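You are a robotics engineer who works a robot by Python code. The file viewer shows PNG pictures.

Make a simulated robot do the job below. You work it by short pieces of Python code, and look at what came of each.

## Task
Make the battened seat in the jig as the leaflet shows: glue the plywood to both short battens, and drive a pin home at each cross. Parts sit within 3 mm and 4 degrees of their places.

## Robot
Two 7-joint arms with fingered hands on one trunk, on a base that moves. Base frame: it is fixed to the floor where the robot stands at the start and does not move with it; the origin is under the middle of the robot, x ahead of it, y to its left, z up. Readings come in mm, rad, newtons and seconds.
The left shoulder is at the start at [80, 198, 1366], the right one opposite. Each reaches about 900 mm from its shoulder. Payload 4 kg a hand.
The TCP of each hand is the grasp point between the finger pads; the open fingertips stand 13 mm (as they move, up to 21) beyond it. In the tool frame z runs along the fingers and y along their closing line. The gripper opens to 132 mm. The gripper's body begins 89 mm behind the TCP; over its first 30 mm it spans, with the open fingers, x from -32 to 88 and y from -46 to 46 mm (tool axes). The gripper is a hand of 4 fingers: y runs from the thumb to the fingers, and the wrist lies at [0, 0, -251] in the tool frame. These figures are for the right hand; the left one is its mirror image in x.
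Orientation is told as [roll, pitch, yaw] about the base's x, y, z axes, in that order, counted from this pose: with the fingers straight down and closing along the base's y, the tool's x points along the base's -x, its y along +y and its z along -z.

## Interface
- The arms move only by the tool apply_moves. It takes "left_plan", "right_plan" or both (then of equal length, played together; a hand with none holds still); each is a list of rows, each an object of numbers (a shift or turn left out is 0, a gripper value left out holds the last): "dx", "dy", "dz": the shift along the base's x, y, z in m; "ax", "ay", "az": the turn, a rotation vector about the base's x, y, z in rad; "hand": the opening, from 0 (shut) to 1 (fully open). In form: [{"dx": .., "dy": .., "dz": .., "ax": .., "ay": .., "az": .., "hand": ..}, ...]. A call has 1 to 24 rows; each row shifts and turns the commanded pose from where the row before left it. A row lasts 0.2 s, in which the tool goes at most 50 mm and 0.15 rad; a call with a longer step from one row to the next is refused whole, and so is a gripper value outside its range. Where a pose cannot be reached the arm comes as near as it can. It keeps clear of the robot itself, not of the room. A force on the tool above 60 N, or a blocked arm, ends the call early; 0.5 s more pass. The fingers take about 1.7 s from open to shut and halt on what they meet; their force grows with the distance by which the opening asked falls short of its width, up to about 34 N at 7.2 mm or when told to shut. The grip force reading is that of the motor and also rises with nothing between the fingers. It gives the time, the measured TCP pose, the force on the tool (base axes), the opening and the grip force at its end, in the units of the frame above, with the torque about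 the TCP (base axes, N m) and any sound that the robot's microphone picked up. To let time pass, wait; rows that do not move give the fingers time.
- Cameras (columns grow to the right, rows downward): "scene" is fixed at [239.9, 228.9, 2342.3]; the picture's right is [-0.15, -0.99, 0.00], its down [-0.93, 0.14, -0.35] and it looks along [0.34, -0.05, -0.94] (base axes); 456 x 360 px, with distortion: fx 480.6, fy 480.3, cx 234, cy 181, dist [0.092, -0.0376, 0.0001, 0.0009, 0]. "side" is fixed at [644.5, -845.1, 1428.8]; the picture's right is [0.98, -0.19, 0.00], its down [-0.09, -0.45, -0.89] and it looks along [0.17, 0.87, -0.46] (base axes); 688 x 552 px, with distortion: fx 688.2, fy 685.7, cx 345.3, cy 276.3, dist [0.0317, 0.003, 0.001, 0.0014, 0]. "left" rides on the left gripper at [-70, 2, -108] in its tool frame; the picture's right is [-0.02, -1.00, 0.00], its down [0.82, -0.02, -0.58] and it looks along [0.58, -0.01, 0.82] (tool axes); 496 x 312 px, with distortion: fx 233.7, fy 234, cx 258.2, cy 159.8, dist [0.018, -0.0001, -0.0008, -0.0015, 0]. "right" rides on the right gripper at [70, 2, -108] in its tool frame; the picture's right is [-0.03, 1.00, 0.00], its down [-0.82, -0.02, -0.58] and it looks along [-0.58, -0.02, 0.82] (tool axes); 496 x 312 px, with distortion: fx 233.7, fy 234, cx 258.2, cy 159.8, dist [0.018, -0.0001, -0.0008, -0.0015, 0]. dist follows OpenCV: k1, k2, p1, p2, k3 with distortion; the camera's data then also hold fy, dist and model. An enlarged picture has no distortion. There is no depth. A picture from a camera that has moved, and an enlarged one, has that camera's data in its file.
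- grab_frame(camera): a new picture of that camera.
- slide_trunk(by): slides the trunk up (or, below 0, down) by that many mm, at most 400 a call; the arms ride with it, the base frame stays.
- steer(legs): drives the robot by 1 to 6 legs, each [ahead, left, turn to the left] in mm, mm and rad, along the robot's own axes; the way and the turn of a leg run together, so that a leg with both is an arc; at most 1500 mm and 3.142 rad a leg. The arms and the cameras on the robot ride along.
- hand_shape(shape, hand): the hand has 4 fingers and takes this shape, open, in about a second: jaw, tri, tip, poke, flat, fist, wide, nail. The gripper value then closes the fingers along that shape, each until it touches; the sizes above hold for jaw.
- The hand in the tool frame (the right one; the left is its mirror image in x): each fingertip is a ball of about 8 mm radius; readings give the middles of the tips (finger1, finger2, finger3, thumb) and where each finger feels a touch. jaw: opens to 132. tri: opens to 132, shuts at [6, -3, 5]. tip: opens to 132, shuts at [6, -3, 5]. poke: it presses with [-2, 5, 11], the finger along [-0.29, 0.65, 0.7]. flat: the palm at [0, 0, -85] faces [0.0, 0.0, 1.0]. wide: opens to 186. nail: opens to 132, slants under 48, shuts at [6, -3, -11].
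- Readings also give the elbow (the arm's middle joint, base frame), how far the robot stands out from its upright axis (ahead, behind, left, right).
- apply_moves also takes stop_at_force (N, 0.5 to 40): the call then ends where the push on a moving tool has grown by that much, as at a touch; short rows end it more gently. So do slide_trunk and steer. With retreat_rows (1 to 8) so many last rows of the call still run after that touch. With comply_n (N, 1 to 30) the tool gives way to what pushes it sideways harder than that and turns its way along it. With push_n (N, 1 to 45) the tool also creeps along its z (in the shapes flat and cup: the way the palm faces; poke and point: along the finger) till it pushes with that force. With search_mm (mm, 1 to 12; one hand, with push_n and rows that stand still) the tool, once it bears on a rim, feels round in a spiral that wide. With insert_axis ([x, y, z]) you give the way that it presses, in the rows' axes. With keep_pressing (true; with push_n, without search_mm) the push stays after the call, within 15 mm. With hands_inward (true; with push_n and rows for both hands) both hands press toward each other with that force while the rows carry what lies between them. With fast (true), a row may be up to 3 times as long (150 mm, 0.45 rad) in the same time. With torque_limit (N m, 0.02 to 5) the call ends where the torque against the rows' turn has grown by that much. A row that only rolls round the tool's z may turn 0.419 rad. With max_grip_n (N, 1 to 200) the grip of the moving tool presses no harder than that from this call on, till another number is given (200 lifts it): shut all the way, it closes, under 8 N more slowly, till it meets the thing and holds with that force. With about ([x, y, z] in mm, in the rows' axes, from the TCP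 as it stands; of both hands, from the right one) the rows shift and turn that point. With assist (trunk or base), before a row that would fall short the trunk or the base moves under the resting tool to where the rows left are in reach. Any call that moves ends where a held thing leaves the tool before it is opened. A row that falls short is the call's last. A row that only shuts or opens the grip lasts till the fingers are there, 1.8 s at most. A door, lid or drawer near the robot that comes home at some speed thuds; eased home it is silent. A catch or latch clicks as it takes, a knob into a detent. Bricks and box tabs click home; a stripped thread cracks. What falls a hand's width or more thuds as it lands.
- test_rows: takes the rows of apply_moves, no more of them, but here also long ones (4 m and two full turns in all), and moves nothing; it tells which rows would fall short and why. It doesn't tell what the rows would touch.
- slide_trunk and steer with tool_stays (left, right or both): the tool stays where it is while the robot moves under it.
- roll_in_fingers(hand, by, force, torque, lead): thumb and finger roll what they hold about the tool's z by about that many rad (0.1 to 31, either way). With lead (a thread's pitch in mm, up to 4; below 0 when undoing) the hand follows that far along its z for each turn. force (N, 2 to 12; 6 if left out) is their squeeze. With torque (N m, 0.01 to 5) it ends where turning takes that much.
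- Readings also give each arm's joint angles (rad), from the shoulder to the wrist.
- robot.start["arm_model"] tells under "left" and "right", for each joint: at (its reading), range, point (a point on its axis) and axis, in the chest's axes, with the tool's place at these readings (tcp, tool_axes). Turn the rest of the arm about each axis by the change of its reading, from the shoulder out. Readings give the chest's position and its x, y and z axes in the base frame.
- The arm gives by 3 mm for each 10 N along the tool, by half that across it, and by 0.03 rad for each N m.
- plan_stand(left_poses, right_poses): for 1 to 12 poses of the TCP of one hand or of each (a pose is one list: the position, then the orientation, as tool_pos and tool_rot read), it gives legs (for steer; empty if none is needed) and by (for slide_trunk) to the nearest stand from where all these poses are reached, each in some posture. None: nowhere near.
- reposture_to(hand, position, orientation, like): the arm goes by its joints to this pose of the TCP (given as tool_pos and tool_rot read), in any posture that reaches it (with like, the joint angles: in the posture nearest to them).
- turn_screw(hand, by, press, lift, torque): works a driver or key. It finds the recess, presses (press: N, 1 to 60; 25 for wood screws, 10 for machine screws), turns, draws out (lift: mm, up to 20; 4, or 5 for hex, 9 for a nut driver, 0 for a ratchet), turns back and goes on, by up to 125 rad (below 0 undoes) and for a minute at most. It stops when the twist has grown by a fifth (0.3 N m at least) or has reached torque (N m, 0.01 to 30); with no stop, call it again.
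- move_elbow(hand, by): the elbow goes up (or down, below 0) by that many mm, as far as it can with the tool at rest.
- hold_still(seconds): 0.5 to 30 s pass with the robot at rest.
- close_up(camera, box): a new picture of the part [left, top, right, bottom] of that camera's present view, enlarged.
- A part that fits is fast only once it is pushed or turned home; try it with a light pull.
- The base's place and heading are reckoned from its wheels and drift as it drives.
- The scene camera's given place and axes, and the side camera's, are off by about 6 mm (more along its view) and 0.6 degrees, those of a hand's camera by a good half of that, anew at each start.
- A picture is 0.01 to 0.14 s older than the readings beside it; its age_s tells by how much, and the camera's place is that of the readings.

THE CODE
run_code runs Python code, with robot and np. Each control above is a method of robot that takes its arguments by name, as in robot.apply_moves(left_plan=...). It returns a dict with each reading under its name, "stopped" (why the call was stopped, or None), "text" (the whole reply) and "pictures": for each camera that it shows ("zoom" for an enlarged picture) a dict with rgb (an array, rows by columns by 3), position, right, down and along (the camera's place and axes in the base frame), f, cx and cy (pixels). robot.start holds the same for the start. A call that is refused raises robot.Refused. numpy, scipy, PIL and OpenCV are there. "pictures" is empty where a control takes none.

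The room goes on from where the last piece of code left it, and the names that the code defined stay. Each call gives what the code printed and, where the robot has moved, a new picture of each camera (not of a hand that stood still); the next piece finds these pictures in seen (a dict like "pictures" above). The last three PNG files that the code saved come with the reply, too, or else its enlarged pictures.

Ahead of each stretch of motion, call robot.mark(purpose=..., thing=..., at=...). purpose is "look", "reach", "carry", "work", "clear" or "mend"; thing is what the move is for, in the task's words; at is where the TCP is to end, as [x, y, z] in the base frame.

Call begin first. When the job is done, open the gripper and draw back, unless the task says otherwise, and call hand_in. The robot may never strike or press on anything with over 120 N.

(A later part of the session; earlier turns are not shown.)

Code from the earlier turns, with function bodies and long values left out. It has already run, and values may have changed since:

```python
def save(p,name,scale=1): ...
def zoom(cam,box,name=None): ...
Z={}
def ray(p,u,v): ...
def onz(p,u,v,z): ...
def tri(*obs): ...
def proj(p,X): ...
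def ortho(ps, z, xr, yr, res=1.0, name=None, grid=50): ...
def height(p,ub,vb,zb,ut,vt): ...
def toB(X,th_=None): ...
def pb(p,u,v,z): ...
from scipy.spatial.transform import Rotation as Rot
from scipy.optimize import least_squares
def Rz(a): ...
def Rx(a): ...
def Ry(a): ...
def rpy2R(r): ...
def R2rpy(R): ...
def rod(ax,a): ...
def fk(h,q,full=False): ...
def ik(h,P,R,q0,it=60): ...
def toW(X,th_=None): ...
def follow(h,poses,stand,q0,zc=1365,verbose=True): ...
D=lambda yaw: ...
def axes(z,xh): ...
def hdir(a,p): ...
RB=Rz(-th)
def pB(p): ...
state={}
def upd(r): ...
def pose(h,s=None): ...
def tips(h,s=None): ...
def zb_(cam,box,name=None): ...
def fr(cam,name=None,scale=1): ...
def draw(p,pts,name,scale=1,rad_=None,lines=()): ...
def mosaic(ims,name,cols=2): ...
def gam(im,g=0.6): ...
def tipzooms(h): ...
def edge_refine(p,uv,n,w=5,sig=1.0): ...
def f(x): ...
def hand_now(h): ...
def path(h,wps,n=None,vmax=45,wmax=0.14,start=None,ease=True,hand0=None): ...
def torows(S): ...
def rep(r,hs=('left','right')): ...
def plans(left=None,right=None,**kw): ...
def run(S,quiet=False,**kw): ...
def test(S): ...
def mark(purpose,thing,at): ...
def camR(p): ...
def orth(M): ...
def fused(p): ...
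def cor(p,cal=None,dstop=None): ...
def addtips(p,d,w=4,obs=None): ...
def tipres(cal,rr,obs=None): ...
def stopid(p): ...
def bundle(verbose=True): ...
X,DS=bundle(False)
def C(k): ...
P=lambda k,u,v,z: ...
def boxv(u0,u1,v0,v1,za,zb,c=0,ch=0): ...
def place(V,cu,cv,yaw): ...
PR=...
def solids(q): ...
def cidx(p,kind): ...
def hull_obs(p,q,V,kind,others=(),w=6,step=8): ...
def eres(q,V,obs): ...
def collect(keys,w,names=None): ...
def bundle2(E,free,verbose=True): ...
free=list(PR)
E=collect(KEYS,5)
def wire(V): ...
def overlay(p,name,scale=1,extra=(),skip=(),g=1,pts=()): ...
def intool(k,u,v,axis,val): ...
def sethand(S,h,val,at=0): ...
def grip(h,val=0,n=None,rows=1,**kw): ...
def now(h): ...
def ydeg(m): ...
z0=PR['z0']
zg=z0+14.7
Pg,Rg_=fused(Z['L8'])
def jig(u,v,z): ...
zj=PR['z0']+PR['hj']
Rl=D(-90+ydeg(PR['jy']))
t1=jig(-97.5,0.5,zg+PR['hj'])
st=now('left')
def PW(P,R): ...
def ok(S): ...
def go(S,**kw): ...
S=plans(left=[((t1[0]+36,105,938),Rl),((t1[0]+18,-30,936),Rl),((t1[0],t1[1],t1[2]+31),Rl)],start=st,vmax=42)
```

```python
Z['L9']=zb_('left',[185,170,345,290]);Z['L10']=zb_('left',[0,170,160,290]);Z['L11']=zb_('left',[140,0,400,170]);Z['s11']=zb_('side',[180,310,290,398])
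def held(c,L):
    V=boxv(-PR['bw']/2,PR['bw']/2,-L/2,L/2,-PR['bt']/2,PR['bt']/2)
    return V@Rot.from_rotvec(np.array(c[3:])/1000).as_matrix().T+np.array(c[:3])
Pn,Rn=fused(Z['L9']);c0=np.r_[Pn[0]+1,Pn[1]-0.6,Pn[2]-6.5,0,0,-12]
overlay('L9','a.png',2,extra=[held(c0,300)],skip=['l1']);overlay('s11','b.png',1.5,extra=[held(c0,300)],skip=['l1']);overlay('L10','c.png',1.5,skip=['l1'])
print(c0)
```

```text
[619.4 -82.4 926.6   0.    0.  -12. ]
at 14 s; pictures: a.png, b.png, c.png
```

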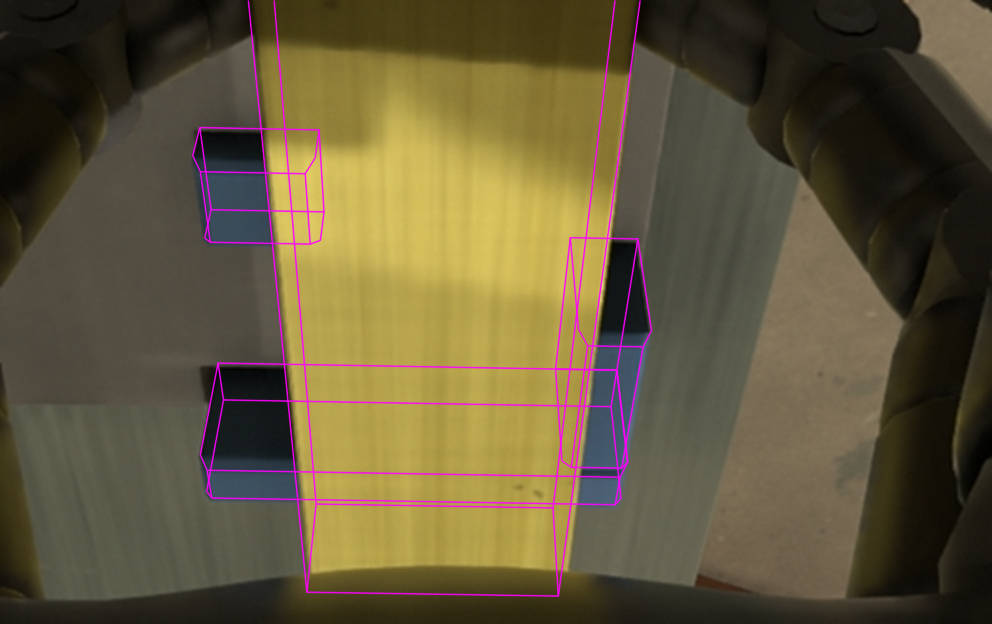

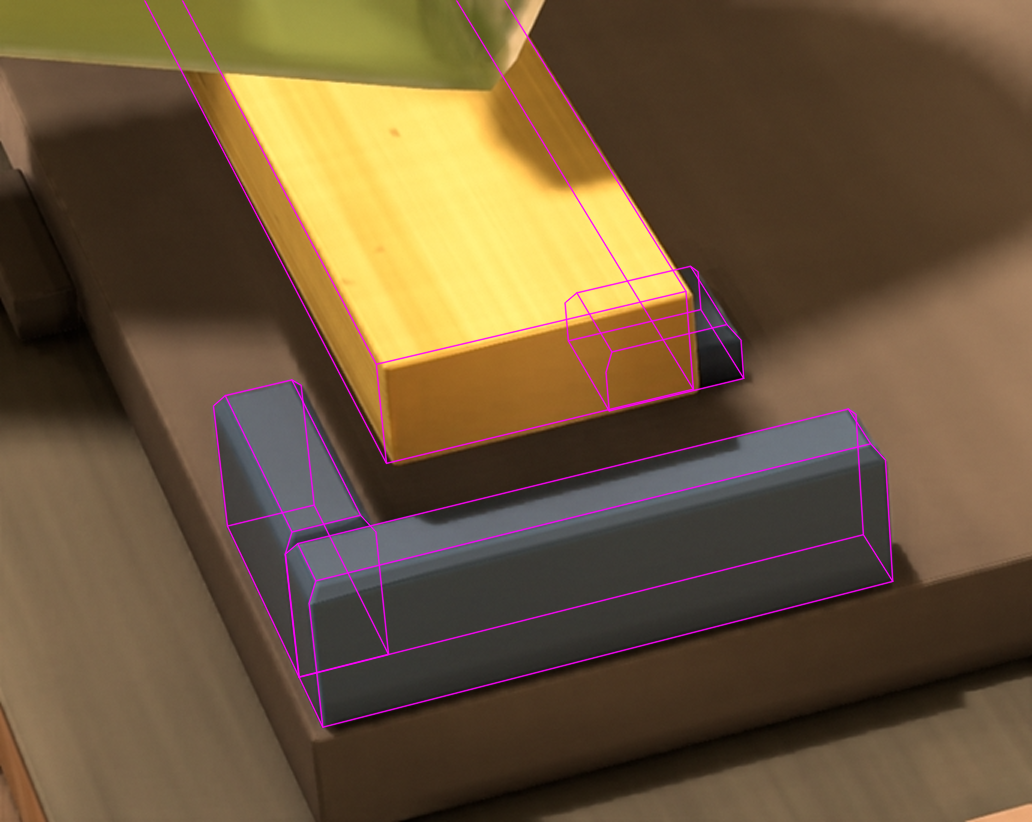

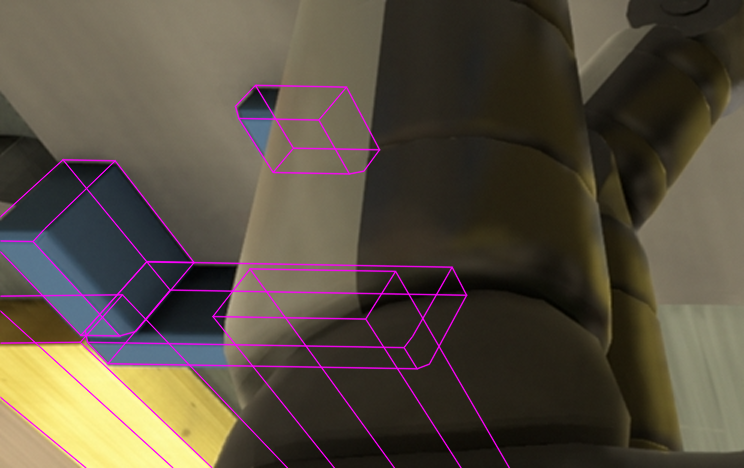

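```python
def fitheld(keys,c0,L,sd=(2,1.0,1.0,6,8,20),w=7):
    c=np.array(c0,float)
    for it in range(2):
        E=[(C(k),hull_obs(Z[k],C(k),held(c,L),'yellow',[],w if it==0 else 4,10)) for k in keys];E=[e for e in E if len(e[1])>1]
        def f(x):
            o=np.concatenate([eres(q,held(x,L),ob)/0.8*min(1,np.sqrt(10/len(ob))) for q,ob in E])
            return np.r_[np.sign(o)*np.sqrt(4*np.log1p(o*o/4)),(x-c0)/np.array(sd)]
        s=least_squares(f,c);c=s.x
    print('held',c,[(len(ob),round(float(np.median(np.abs(eres(q,held(c,L),ob)))),2)) for q,ob in E]);return c
c=fitheld(['L9','L11','s11'],c0,300)
def placeit(c,tgt,yaw,Pn,Rn,thing,extra=1.5):
    dR=Rz((yaw-c[5])/1000);off=dR@(Pn-c[:3])
    P1=np.r_[tgt[:2]+off[:2],zj+PR['bt']/2+off[2]];print('to',P1,'from',Pn)
    mark('carry',thing,P1)
    S={'left':path('left',[(P1+(0,0,26),dR@Rn),(P1-(0,0,extra),dR@Rn)],start=(Pn,Rn),vmax=5,ease=False)}
    return go(S,stop_at_force=5)
r=placeit(c,jig(-97.5,0,0),PR['jy'],Pn,Rn,'long batten')
```

```text
held [619.4 -82.3 926.5   5.7   3.   -5.1] [(56, 0.23), (48, 0.39), (66, 0.21)]
to [617.  -81.7 902. ] from [618.4 -81.8 933.1]
t 16.0 stopped stopped in row 7 (left hand): the force on the tool changed by as much as was asked; the commanded pose now lies on the row's line, as far along as the tool got
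left [617.  -83.3 901.8] rpy [  0.    0.1 -91.2] F [ 0.5  0.1 -1.4] T [-0.01, 0.05, 0.0] gap 40.0 grip 22.9 q [-0.463, -0.78, 1.129, 1.515, 0.89, -2.372, 1.332]
  > left_touch: [[-17.7, 23.6, 5.1], [18.4, 23.7, 4.7], [18.1, -22.1, 5.7], [-17.9, -22.4, 4.9]]
  > left joints allow a turn about the tool's z of: [4.712, -1.745]
  > stops so far: 1
  > stopped in row 7 (left hand): the force on the tool changed by as much as was asked; the commanded pose now lies on the row's line, as far along as the tool got
at 16 s; pictures: scene, left, side
```

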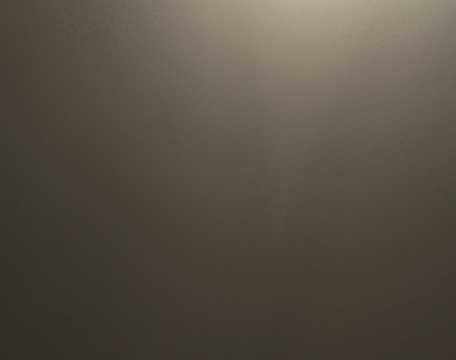

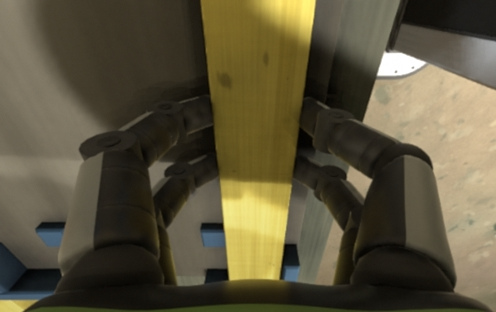

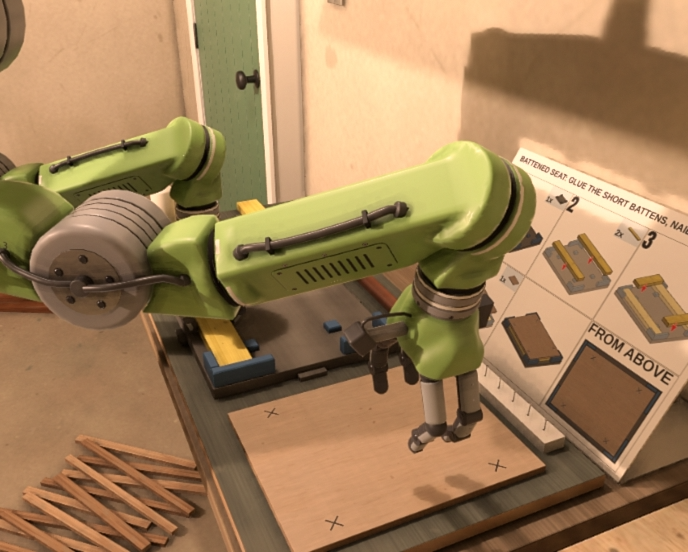

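```python
st=now('left');print(st[0])
mark('clear','long batten',st[0]+(10,5,35))
r=grip('left',53/132)
g=np.array([PR['l2u'],PR['l2v'],zg]);Rg=D(-90+ydeg(PR['l2y']))
mark('reach','second long batten',g)
S=plans(left=[(st[0]+(1,0,24),None),((670,-10,945),None),((800,205,948),Rg),((g[0],g[1],925),Rg)],start=st)
r=go(S)
```

```text
[616.6 -83.3 902. ]
t 17.5 stopped None
left [616.7 -82.5 901.2] rpy [  0.    0.2 -91.2] F [-0.5  1.5  2.3] T [-0.05, -0.08, -0.03] gap 55.7 grip 0.1 q [-0.463, -0.784, 1.129, 1.518, 0.888, -2.372, 1.33]
  > left_mean force: [-0.07, 0.17, 1.3]
  > left_touch: [[-19.5, 36.7, 14.3], -, -, -]
  > right_mean force: [-0.12, -0.07, 0.08]
  > left joints allow a turn about the tool's z of: [4.712, -1.745]
  > stops so far: 1
t 20.6 stopped None
left [825.4 245.8 924.6] rpy [  0.1   0.1 -90.7] F [0.6 0.6 0.4] T [0.04, -0.01, 0.0] gap 53.6 grip 0.0 q [0.422, 0.208, 0.757, 0.86, 0.841, -2.299, 0.403]
  > left joints allow a turn about the tool's z of: [3.491, -2.793]
  > stops so far: 1
at 21 s; pictures: scene, left, side
```

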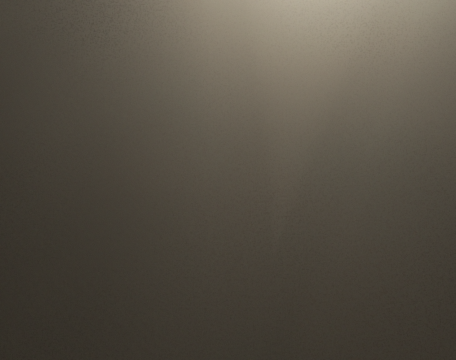

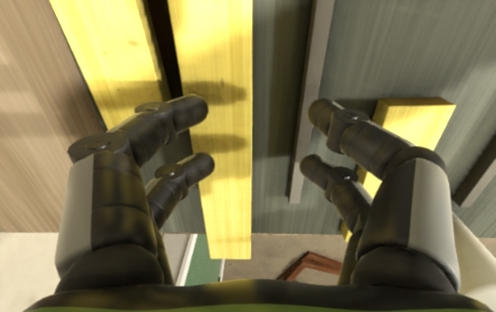

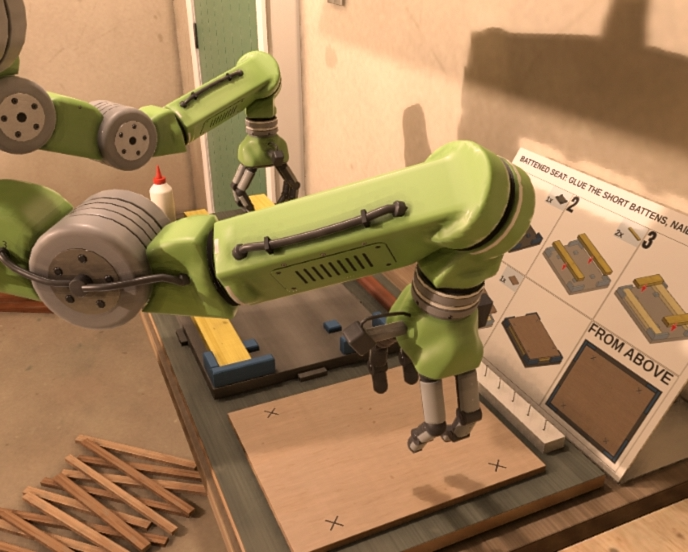

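```python
Z['L12']=fr('left');overlay('L12','a.png',2,skip=['l1'])
Z['s12']=fr('side');overlay('s12','b.png',1.5,skip=['l1'],pts=X.values())
Z['s13']=zb_('side',[175,170,335,290]);overlay('s13','c.png',1.3,skip=['l1'])
```

```text
at 21 s; pictures: a.png, b.png, c.png
```

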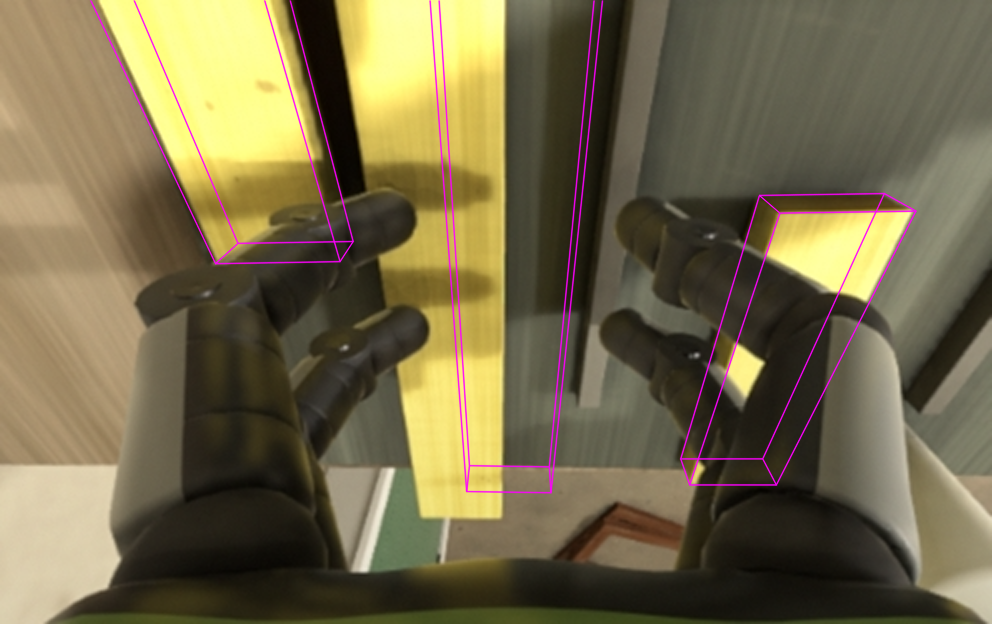

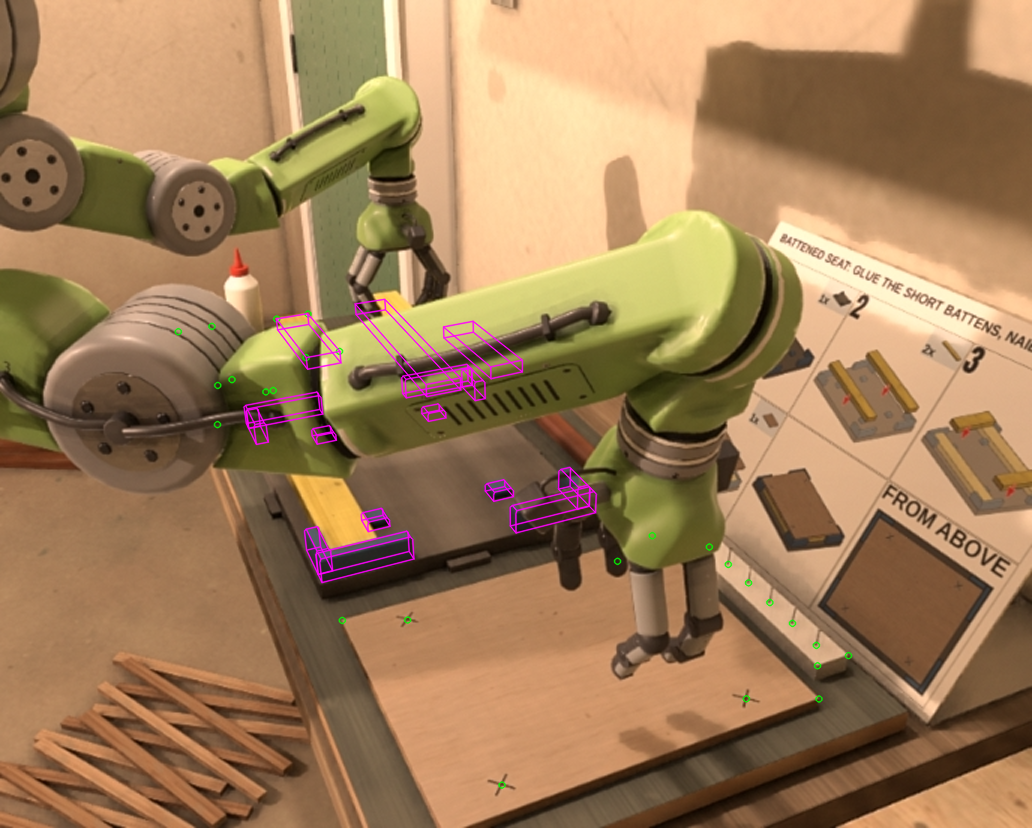

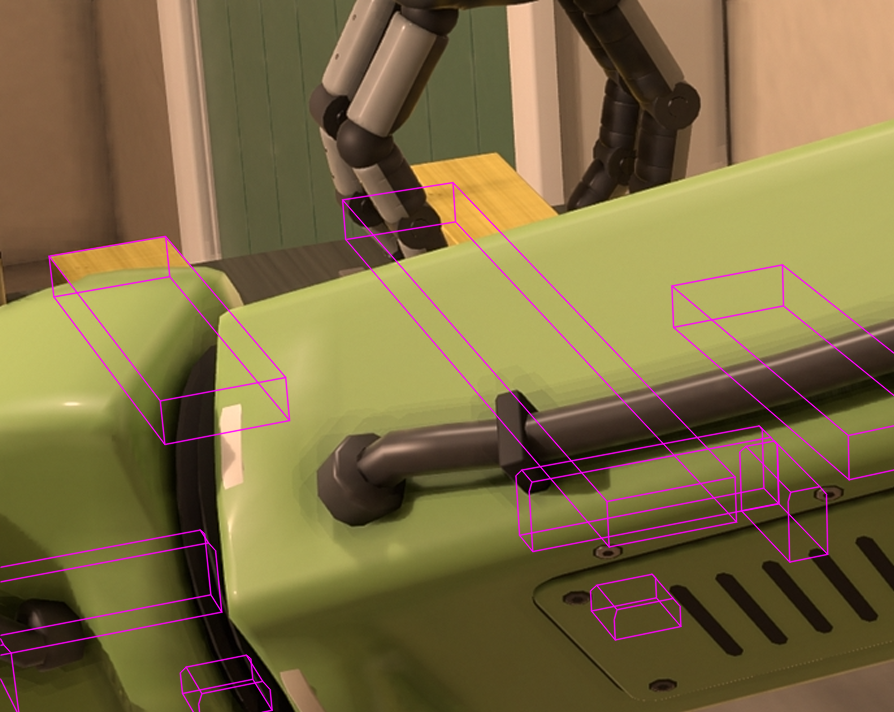

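```python
Z['L13']=zb_('left',[170,170,330,280]);Z['L14']=zb_('left',[30,0,290,164]);Z['L15']=zb_('left',[340,70,470,152]);Z['s14']=zb_('side',[225,170,335,258])
a=onz(C('L12'),209.5,259,z0+16.3);b=onz(C('L12'),250.5,259,z0+16.3);print(a,b)
PR['l2u']=(a[0]+b[0])/2;PR['l2v']=(a[1]+b[1])/2-150
E0=[e for e in E if e[1] not in('l2',)]
# refit with the new views (old views of l2 left out)
En=collect(['L13','L14','L15','s14','L9','L10'],6,lambda k,n:(n in('l2','s1','s2') and k in('L13','L14','L15','s14')) or (len(n)==4 and k in('L9','L10')))
print([(e[0],e[1],len(e[2])) for e in En])
E=E0+En
bundle2(E,free)
overlay('L12','a.png',2,skip=['l1'])
```

```text
[878.2 419.1 885.7] [832.1 418.6 885.7]
[('L13', 'l2', 11), ('L14', 'l2', 10), ('L14', 's2', 35), ('L15', 's1', 39), ('s14', 'l2', 16), ('L9', 'fsNL', 11), ('L9', 'flNL', 7), ('L9', 'stNL', 7), ('L10', 'fsFL', 8), ('L10', 'flFL', 16), ('L10', 'stFL', 4)]
s1NR s8 [-2.5 -0.7]
stNR L2 [ 0.6 -2.1]
{'left': array([ 0.3, -1. , -4.3, -2.4, -4. ,  0.6]), 'right': array([ 1.2, -0. ,  1.9, -3.2,  3.8, -0.1]), 'side': array([ 3.2, -2.9, -5.9,  2.6,  2.4, -8.8])} r [ 8.3 15.3 11.3] 93.23233926517374
{'z0': 869.3, 'hj': 17.7, 'ju': 715.7, 'jv': -83.4, 'jy': -12.8, 'a': 120.9, 'b': 150.9, 't': 13.0, 'H': 23.1, 'c': 1.5, 'ch': 2.2, 'fs': 50.0, 'fl': 110.0, 'su': 53.0, 'sv': 83.0, 'sw': 21.1, 'sh': 9.1, 'bw': 44.7, 'bt': 16.4, 'll': 300.0, 'sl': 149.4, 'l1u': 578.6, 'l1v': 246.0, 'l1y': -14.1, 'l2u': 853.3, 'l2v': 268.5, 'l2y': -10.8, 's1u': 713.2, 's1v': 310.6, 's1y': 20.8, 's2u': 914.0, 's2v': 182.6, 's2y': 34.1, 'pt': 8.6}
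sd [0.3 0.3 0.6 1.1 1.5 1.1 0.4 0.4 0.6 1.5 1.9 1.4 1.  0.8 1.  0.6 0.4 0.9 0.2 0.5 0.3 0.6 0.2 0.3 0.3 0.9]
at 21 s; pictures: a.png
```

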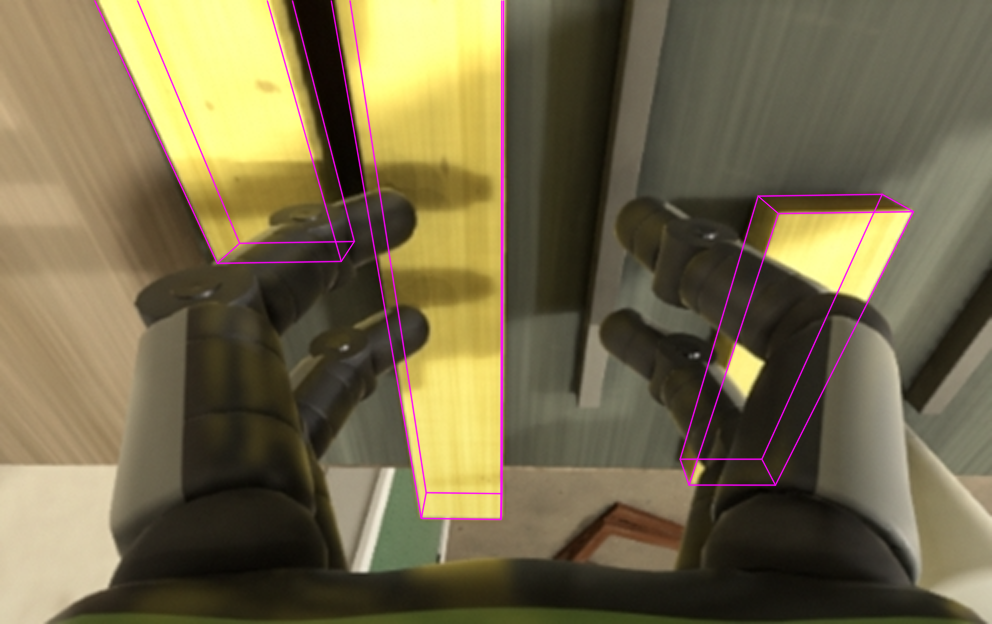

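```python
z0=PR['z0'];zj=z0+PR['hj'];zg=z0+15.4
g=np.array([PR['l2u']+0.2,PR['l2v']+21,zg]);Rg=D(-90+ydeg(PR['l2y']))
mark('reach','second long batten',g)
S={'left':path('left',[((g[0]-3,g[1]-5,zg+33),Rg),((g[0],g[1],zg+20),Rg),(g,Rg)],vmax=16,start=fused(Z['L12']))}
r=go(S)
if r and not r['stopped'] and np.linalg.norm(state['left_contact_force'])<4:
    r=grip('left',0,22)
```

```text
t 22.5 stopped None
left [853.8 289.2 885. ] rpy [  0.1   0.1 -90.7] F [0.5 0.4 1.2] T [-0.0, -0.01, -0.01] gap 53.4 grip 0.1 q [0.475, 0.473, 0.478, 0.705, 0.677, -2.028, 0.187]
  > left_touch: [[-20.2, 37.0, 15.3], -, -, -]
  > left joints allow a turn about the tool's z of: [3.142, -2.967]
  > stops so far: 1
t 23.6 stopped None
left [853.5 289.2 884.5] rpy [  0.1   0.1 -90.7] F [-0.4 -0.  -0.5] T [-0.01, 0.02, -0.07] gap 40.9 grip 22.4 q [0.475, 0.473, 0.478, 0.705, 0.677, -2.028, 0.188]
  > left_mean force: [0.2, 0.02, 0.84]
  > left_touch: [[-17.6, 21.8, 5.3], [17.7, 21.7, 4.2], [18.0, -23.4, 5.3], [-18.9, -22.7, 4.4]]
  > right_mean force: [-0.17, 0.09, -0.21]
  > left joints allow a turn about the tool's z of: [3.142, -2.967]
  > stops so far: 1
at 24 s; pictures: scene, left, side
```

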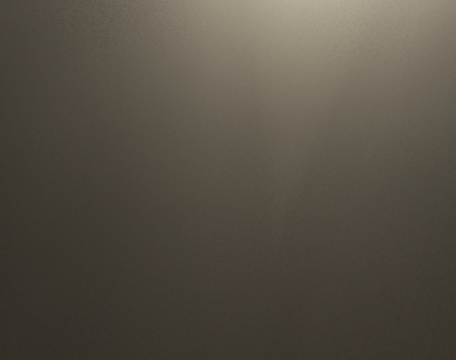

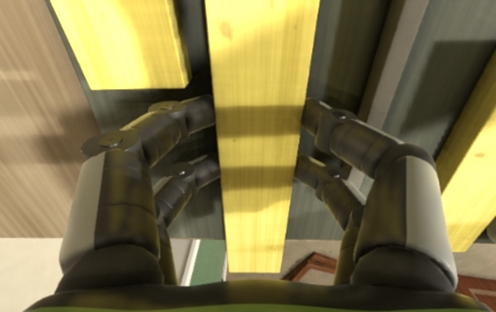

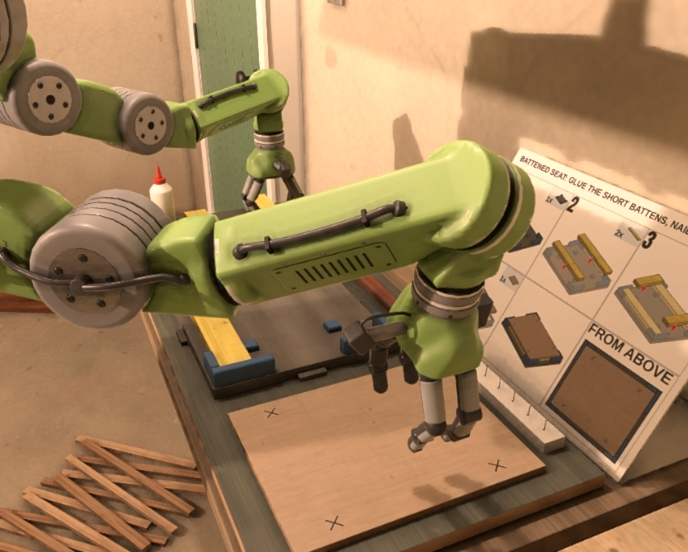

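```python
Z['L16']=zb_('left',[170,180,330,290]);Pg,Rg_=fused(Z['L16']);print(Pg)
offv=Pg[1]-PR['l2v'];offz=Pg[2]-z0
Rl=D(-90+ydeg(PR['jy']))
t2=jig(97.5,offv,zj+offz);print(t2)
mark('carry','second long batten',t2)
S=plans(left=[((Pg[0]-1,Pg[1],922),None),((840,235,946),Rl),((t2[0]+2,-10,945),Rl),((t2[0],t2[1],t2[2]+31),Rl)],start=(Pg,Rg_),vmax=42)
r=go(S)
Z['L17']=zb_('left',[170,170,330,290]);Z['L18']=zb_('left',[140,0,400,170]);Z['s15']=zb_('side',[300,280,410,368]);Z['L19']=zb_('left',[330,170,496,290])
Pn,Rn=fused(Z['L17']);c0=np.r_[Pn[0]-0.5,Pn[1]-offv,Pn[2]-offz+PR['bt']/2,0,0,-12]
c=fitheld(['L17','L18','s15'],c0,300);print(c0,jig(97.5,0,0))
overlay('L17','a.png',2,extra=[held(c,300)],skip=['l1','l2']);overlay('s15','b.png',1.3,extra=[held(c,300)],skip=['l1','l2'])
```

```text
[853.6 288.7 884.2]
[813.4 -64.5 902. ]
t 26.6 stopped None
left [813.6 -64.3 933.5] rpy [ -0.1   0.2 -90.7] F [ 0.3 -0.6  0.3] T [0.01, -0.03, 0.0] gap 40.6 grip 22.1 q [-0.234, -0.056, 1.072, 0.841, 0.876, -2.358, 1.101]
  > left_touch: [[-17.9, 22.4, 4.3], [18.3, 23.4, 4.2], [17.9, -21.4, 5.8], [-17.5, -22.8, 4.0]]
  > left joints allow a turn about the tool's z of: [4.538, -2.094]
  > stops so far: 1
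held [813.9 -86.1 927.5   5.4   0.8 -13. ] [(64, 0.23), (50, 0.31), (57, 0.24)]
[813.6 -85.  927.4   0.    0.  -12. ] [813.1 -84.6   0. ]
at 27 s; pictures: scene, left, side, a.png, b.png
```

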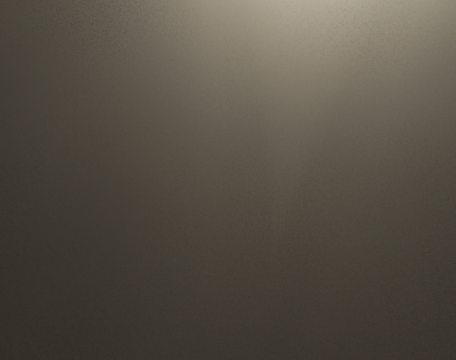

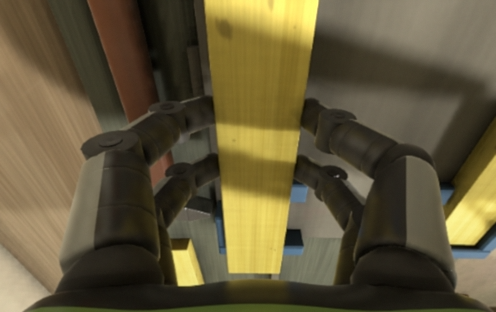

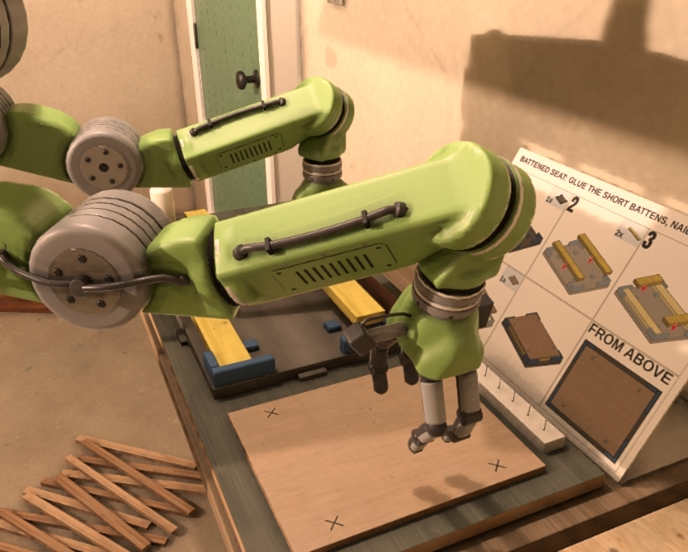

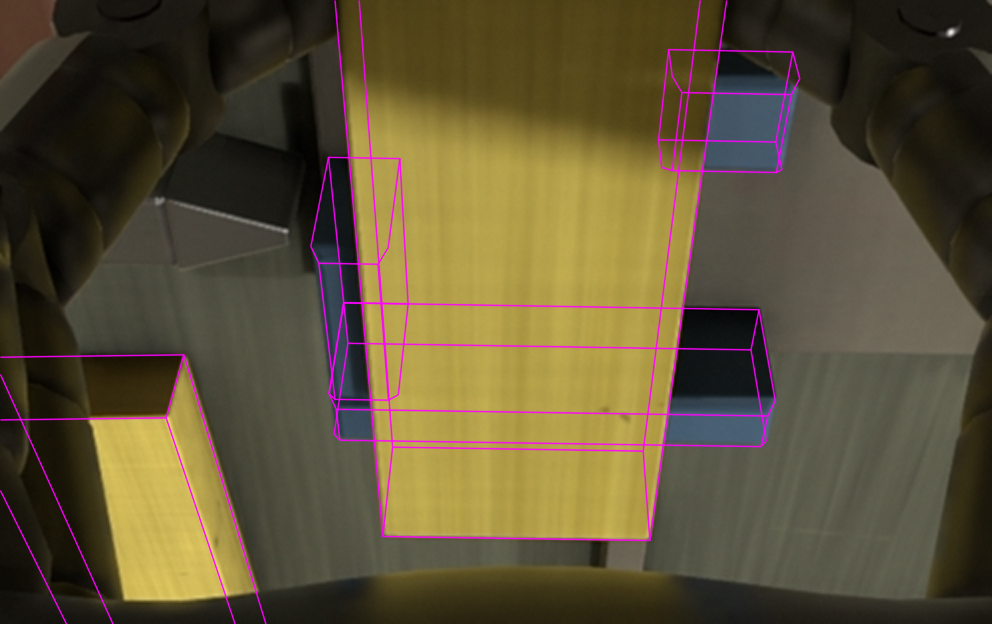

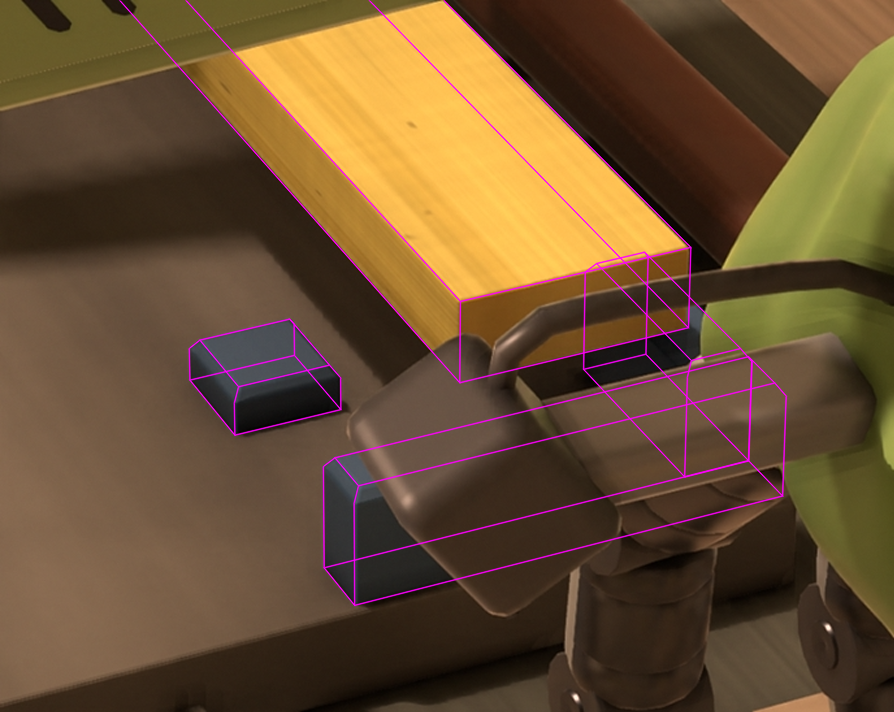

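```python
Z['L20']=zb_('left',[40,0,230,130]);Z['L21']=zb_('left',[150,170,250,240])
r=placeit(c,jig(97.5,0,0),PR['jy'],Pn,Rn,'second long batten',extra=1.0)
```

```text
to [813.3 -63.5 901.8] from [814.1 -64.9 934.1]
t 28.4 stopped None
left [812.6 -63.  901.7] rpy [  0.1   0.1 -90.8] F [0.4 0.1 3. ] T [-0.01, -0.04, 0.0] gap 40.8 grip 22.1 q [-0.23, -0.049, 0.981, 0.86, 0.803, -2.243, 1.021]
  > left_touch: [[-18.2, 22.9, 6.2], [18.6, 23.3, 5.0], [18.4, -22.8, 5.4], [-18.1, -21.6, 3.9]]
  > left joints allow a turn about the tool's z of: [4.189, -2.094]
  > stops so far: 1
at 28 s; pictures: scene, left, side, 114_zoom.png, 115_zoom.png
```

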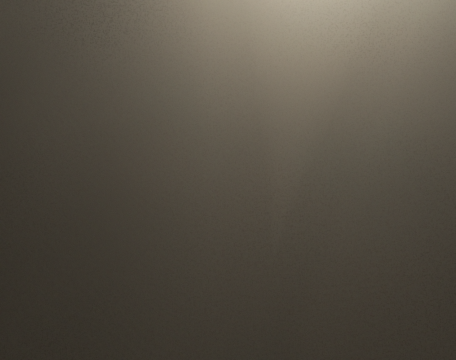

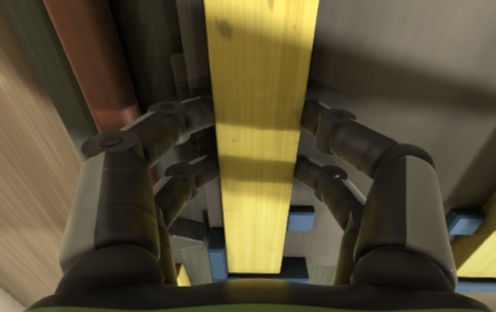

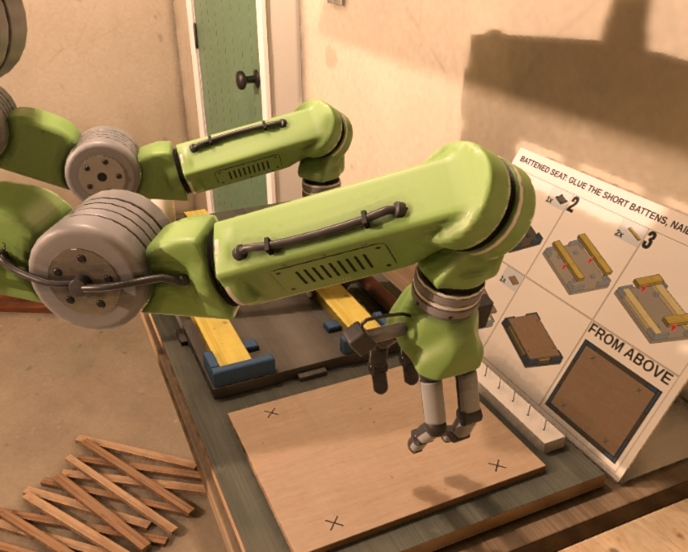

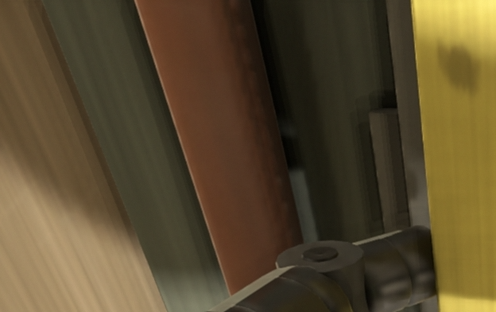

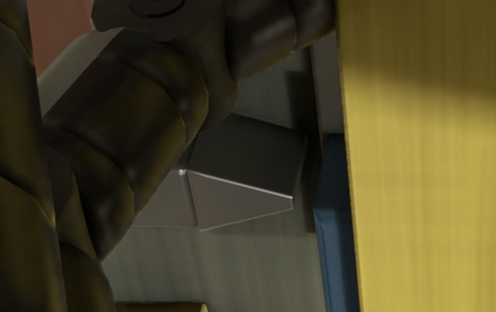

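```python
st=now('left')
mark('clear','second long batten',st[0]+(1,0,24))
r=grip('left',55/132)
g=np.array([PR['s2u'],PR['s2v'],zg]);Rg=D(-90+ydeg(PR['s2y']))
mark('reach','short batten',g)
S=plans(left=[(st[0]+(0,1,24),None),((845,10,942),None),((900,150,940),Rg),((g[0],g[1],920),Rg)],start=st)
r=go(S)
Z['L22']=fr('left');overlay('L22','a.png',2,skip=['l1','l2'])
```

```text
t 29.9 stopped None
left [812.7 -63.  902. ] rpy [  0.    0.1 -90.8] F [ 0.4 -0.2  3.6] T [0.08, 0.1, 0.0] gap 58.4 grip 0.1 q [-0.23, -0.047, 0.981, 0.859, 0.803, -2.244, 1.023]
  > left_mean force: [-0.29, 0.11, 3.67]
  > left_touch: [-, -, [18.4, -37.7, 13.9], -]
  > right_mean force: [0.02, -0.15, 0.25]
  > left joints allow a turn about the tool's z of: [4.189, -2.094]
  > stops so far: 1
t 32.2 stopped None
left [912.  182.8 917.5] rpy [ -0.2  -0.1 -87.6] F [ 0.  -0.2 -0.3] T [0.01, -0.03, 0.02] gap 55.4 grip 0.0 q [0.257, 0.539, 0.581, 0.552, 0.695, -2.061, 0.478]
  > left joints allow a turn about the tool's z of: [3.491, -2.618]
  > stops so far: 1
at 32 s; pictures: scene, left, side, a.png
```

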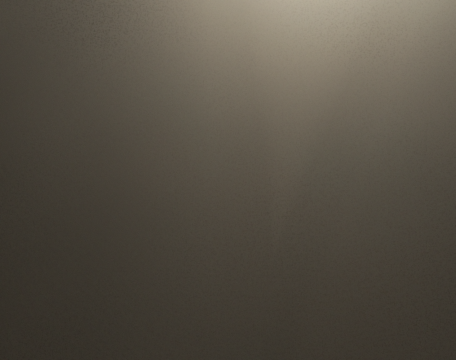

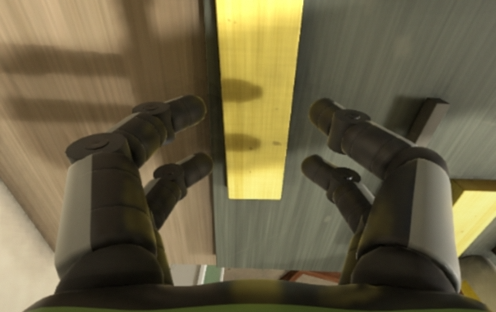

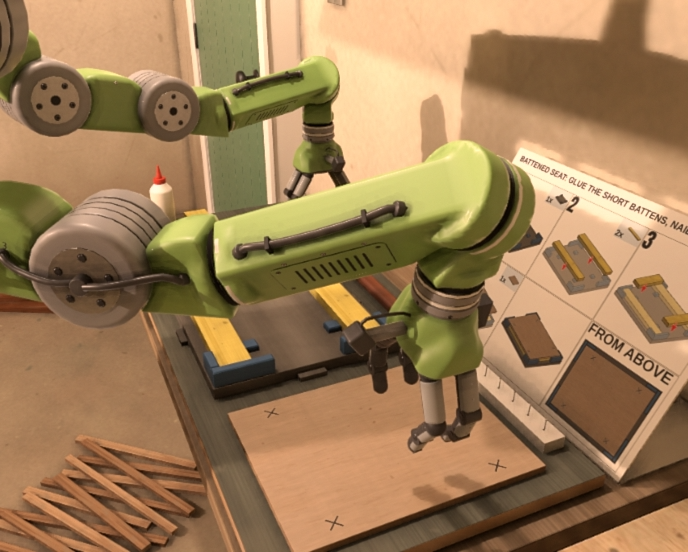

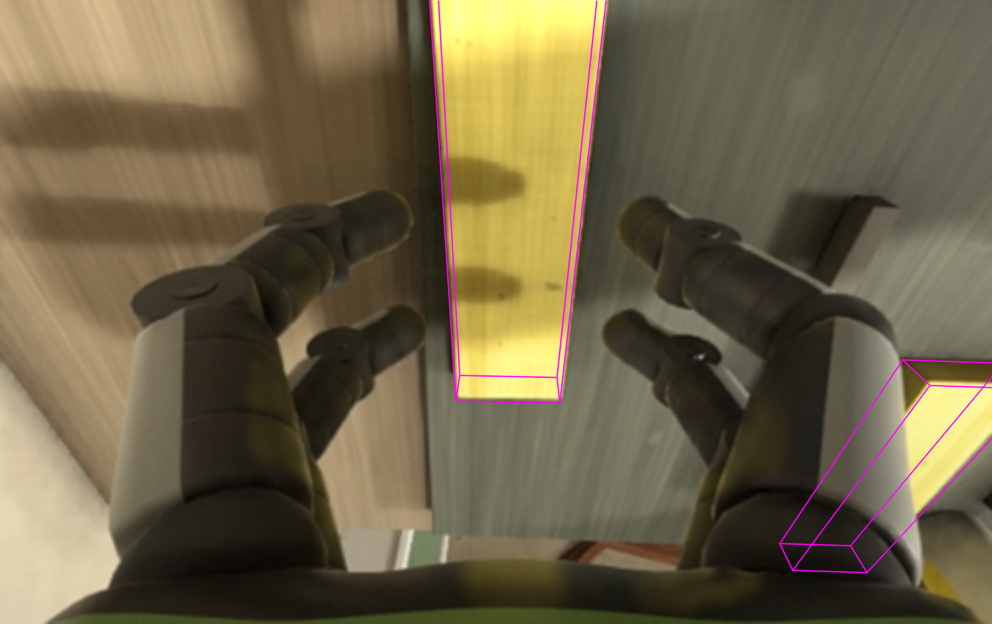

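```python
zg=z0+16.0
g=np.array([PR['s2u'],PR['s2v'],zg])
S={'left':path('left',[(g+(0,0,20),Rg),(g,Rg)],vmax=14,start=fused(Z['L22']))}
r=go(S)
if r and not r['stopped'] and np.linalg.norm(state['left_contact_force'])<4:
    r=grip('left',0,22)
    Z['L23']=zb_('left',[170,130,340,240]);Z['L24']=zb_('left',[150,0,370,140]);Pg,Rg_=fused(Z['L23']);print(Pg)
    c0=np.r_[PR['s2u'],PR['s2v'],z0+PR['bt']/2,0,0,PR['s2y']]
    c=fitheld(['L23','L24'],c0,PR['sl'],sd=(2,2,0.3,2,2,20))
    Rc=Rot.from_rotvec(c[3:]/1000).as_matrix();inT=(Rg_.T@(c[:3]-Pg),Rg_.T@Rc);print(inT[0])
    Rs=D(-180+ydeg(PR['jy']));t3=jig(0,-127.5,zj+PR['bt']/2)-Rs@inT[0];print(t3)
    mark('carry','short batten',t3)
    S=plans(left=[((Pg[0]-1,Pg[1],922),None),((875,115,948),D(-105)),((745,-150,946),D(-172)),(t3+(0,0,31),Rs)],start=(Pg,Rg_),vmax=42)
    r=go(S)
```

```text
t 33.6 stopped None
left [914.8 183.9 885.3] rpy [  0.1  -0.2 -88.3] F [ 0.  -0.4 -0.8] T [-0.0, -0.02, -0.02] gap 55.4 grip 0.1 q [0.258, 0.579, 0.476, 0.536, 0.632, -1.936, 0.398]
  > left joints allow a turn about the tool's z of: [3.316, -2.618]
  > stops so far: 1
t 34.7 stopped None
left [914.8 183.8 885.2] rpy [  0.1  -0.2 -88.3] F [0.8 0.1 0. ] T [-0.0, -0.02, 0.03] gap 41.9 grip 22.5 q [0.258, 0.579, 0.476, 0.536, 0.634, -1.936, 0.398]
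  > left_mean force: [-0.09, -0.08, 0.12]
  > left_touch: [[-17.6, 21.9, 4.8], [17.9, 21.8, 5.3], [17.9, -23.8, 5.3], [-18.0, -23.0, 4.8]]
  > right_mean force: [0.14, 0.04, 0.08]
  > left joints allow a turn about the tool's z of: [3.316, -2.618]
  > stops so far: 1
[915.2 183.3 884.9]
held [914.8 181.1 877.   -0.4  -0.2  38. ] [(58, 0.24), (32, 0.08)]
[-2.2 -0.4  8. ]
[ 716.3 -211.3  903.2]
t 38.7 stopped None
left [ 716.1 -211.1  936. ] rpy [  0.1   0.2 179.3] F [-0.7 -0.7 -0.2] T [-0.03, 0.05, -0.01] gap 41.2 grip 22.6 q [-0.628, -0.192, 1.127, 0.956, 0.922, -2.417, -0.033]
  > left_touch: [[-18.1, 23.4, 4.3], [18.3, 22.2, 4.1], [17.8, -22.8, 3.5], [-17.8, -21.6, 4.2]]
  > left joints allow a turn about the tool's z of: [3.316, -3.142]
  > stops so far: 1
at 39 s; pictures: scene, left, side, 128_zoom.png, 129_zoom.png
```

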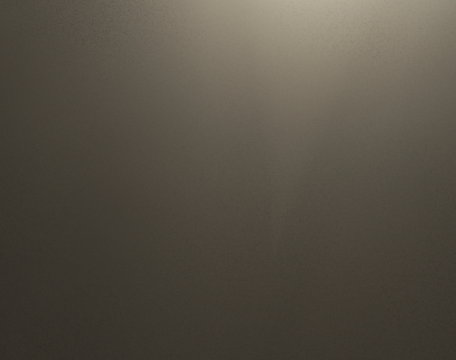

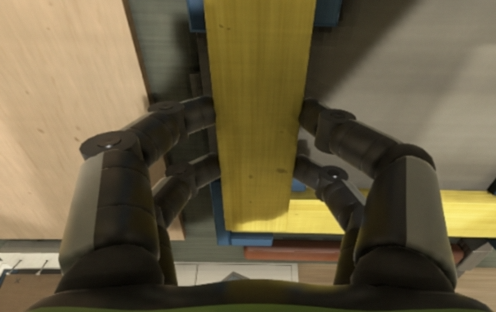

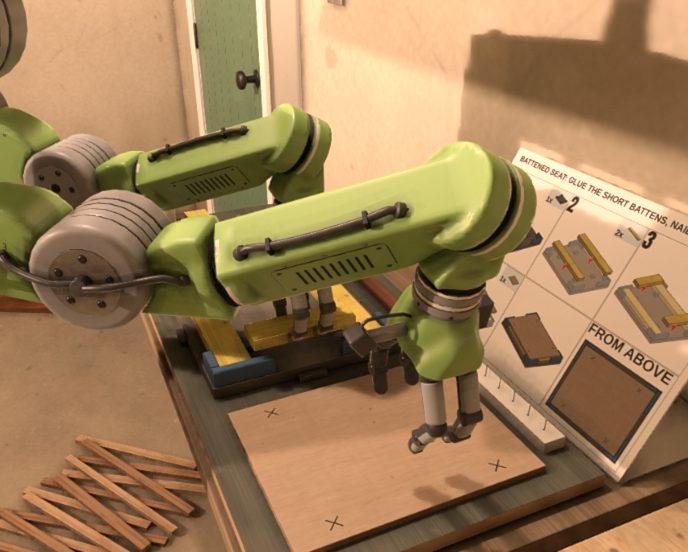

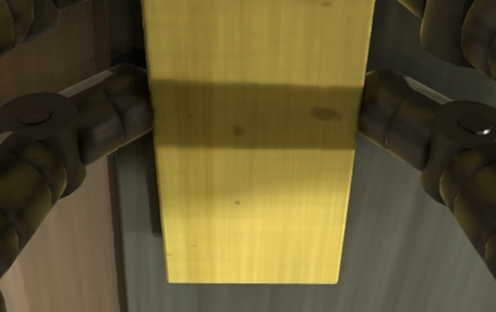

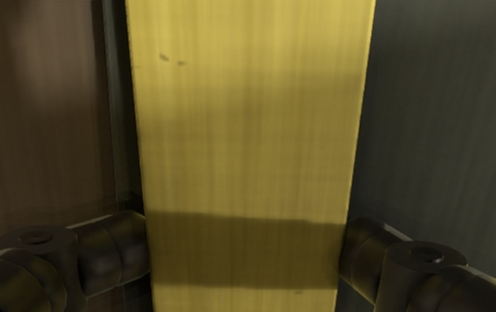

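```python
PR['l1u'],PR['l1v'],_=jig(-97.5,0,0);PR['l2u'],PR['l2v'],_=jig(97.5,0,0);PR['l1y']=PR['l2y']=PR['jy']
injig={'l1','l2'}
_solids=solids
def solids(q):
    S=_solids(q)
    for n in injig: S[n]=S[n]+np.array([0,0,q['hj']])
    return S
Z['L25']=zb_('left',[200,170,350,265]);Z['L26']=zb_('left',[160,0,370,130]);Z['s16']=zb_('side',[195,295,305,383]);Z['s17']=zb_('side',[285,275,395,363]);Z['L27']=zb_('left',[396,170,496,260])
Pn,Rn=fused(Z['L25']);c0=np.r_[Pn+Rn@inT[0],0,0,PR['jy']]
def held(c,L):
    V=boxv(-PR['bw']/2,PR['bw']/2,-L/2,L/2,-PR['bt']/2,PR['bt']/2) if L>200 or not ACROSS else boxv(-L/2,L/2,-PR['bw']/2,PR['bw']/2,-PR['bt']/2,PR['bt']/2)
    return V@Rot.from_rotvec(np.array(c[3:])/1000).as_matrix().T+np.array(c[:3])
ACROSS=True
c=fitheld(['L25','L26','s16','s17'],c0,PR['sl'],sd=(1,1,1,20,8,15));print(c0,jig(0,-127.5,0))
overlay('L25','a.png',2,extra=[held(c,PR['sl'])],skip=['s2']);overlay('s16','b.png',1.4,extra=[held(c,PR['sl'])],skip=['s2']);overlay('s17','c.png',1.4,extra=[held(c,PR['sl'])],skip=['s2'])
```

```text
held [ 715.6 -211.1  927.6   -2.7   -9.9   -5.6] [(39, 0.28), (54, 0.19), (72, 0.36), (39, 0.28)]
[ 713.9 -210.5  927.5    0.     0.   -12.8] [ 714.  -210.9    0. ]
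at 39 s; pictures: a.png, b.png, c.png
```

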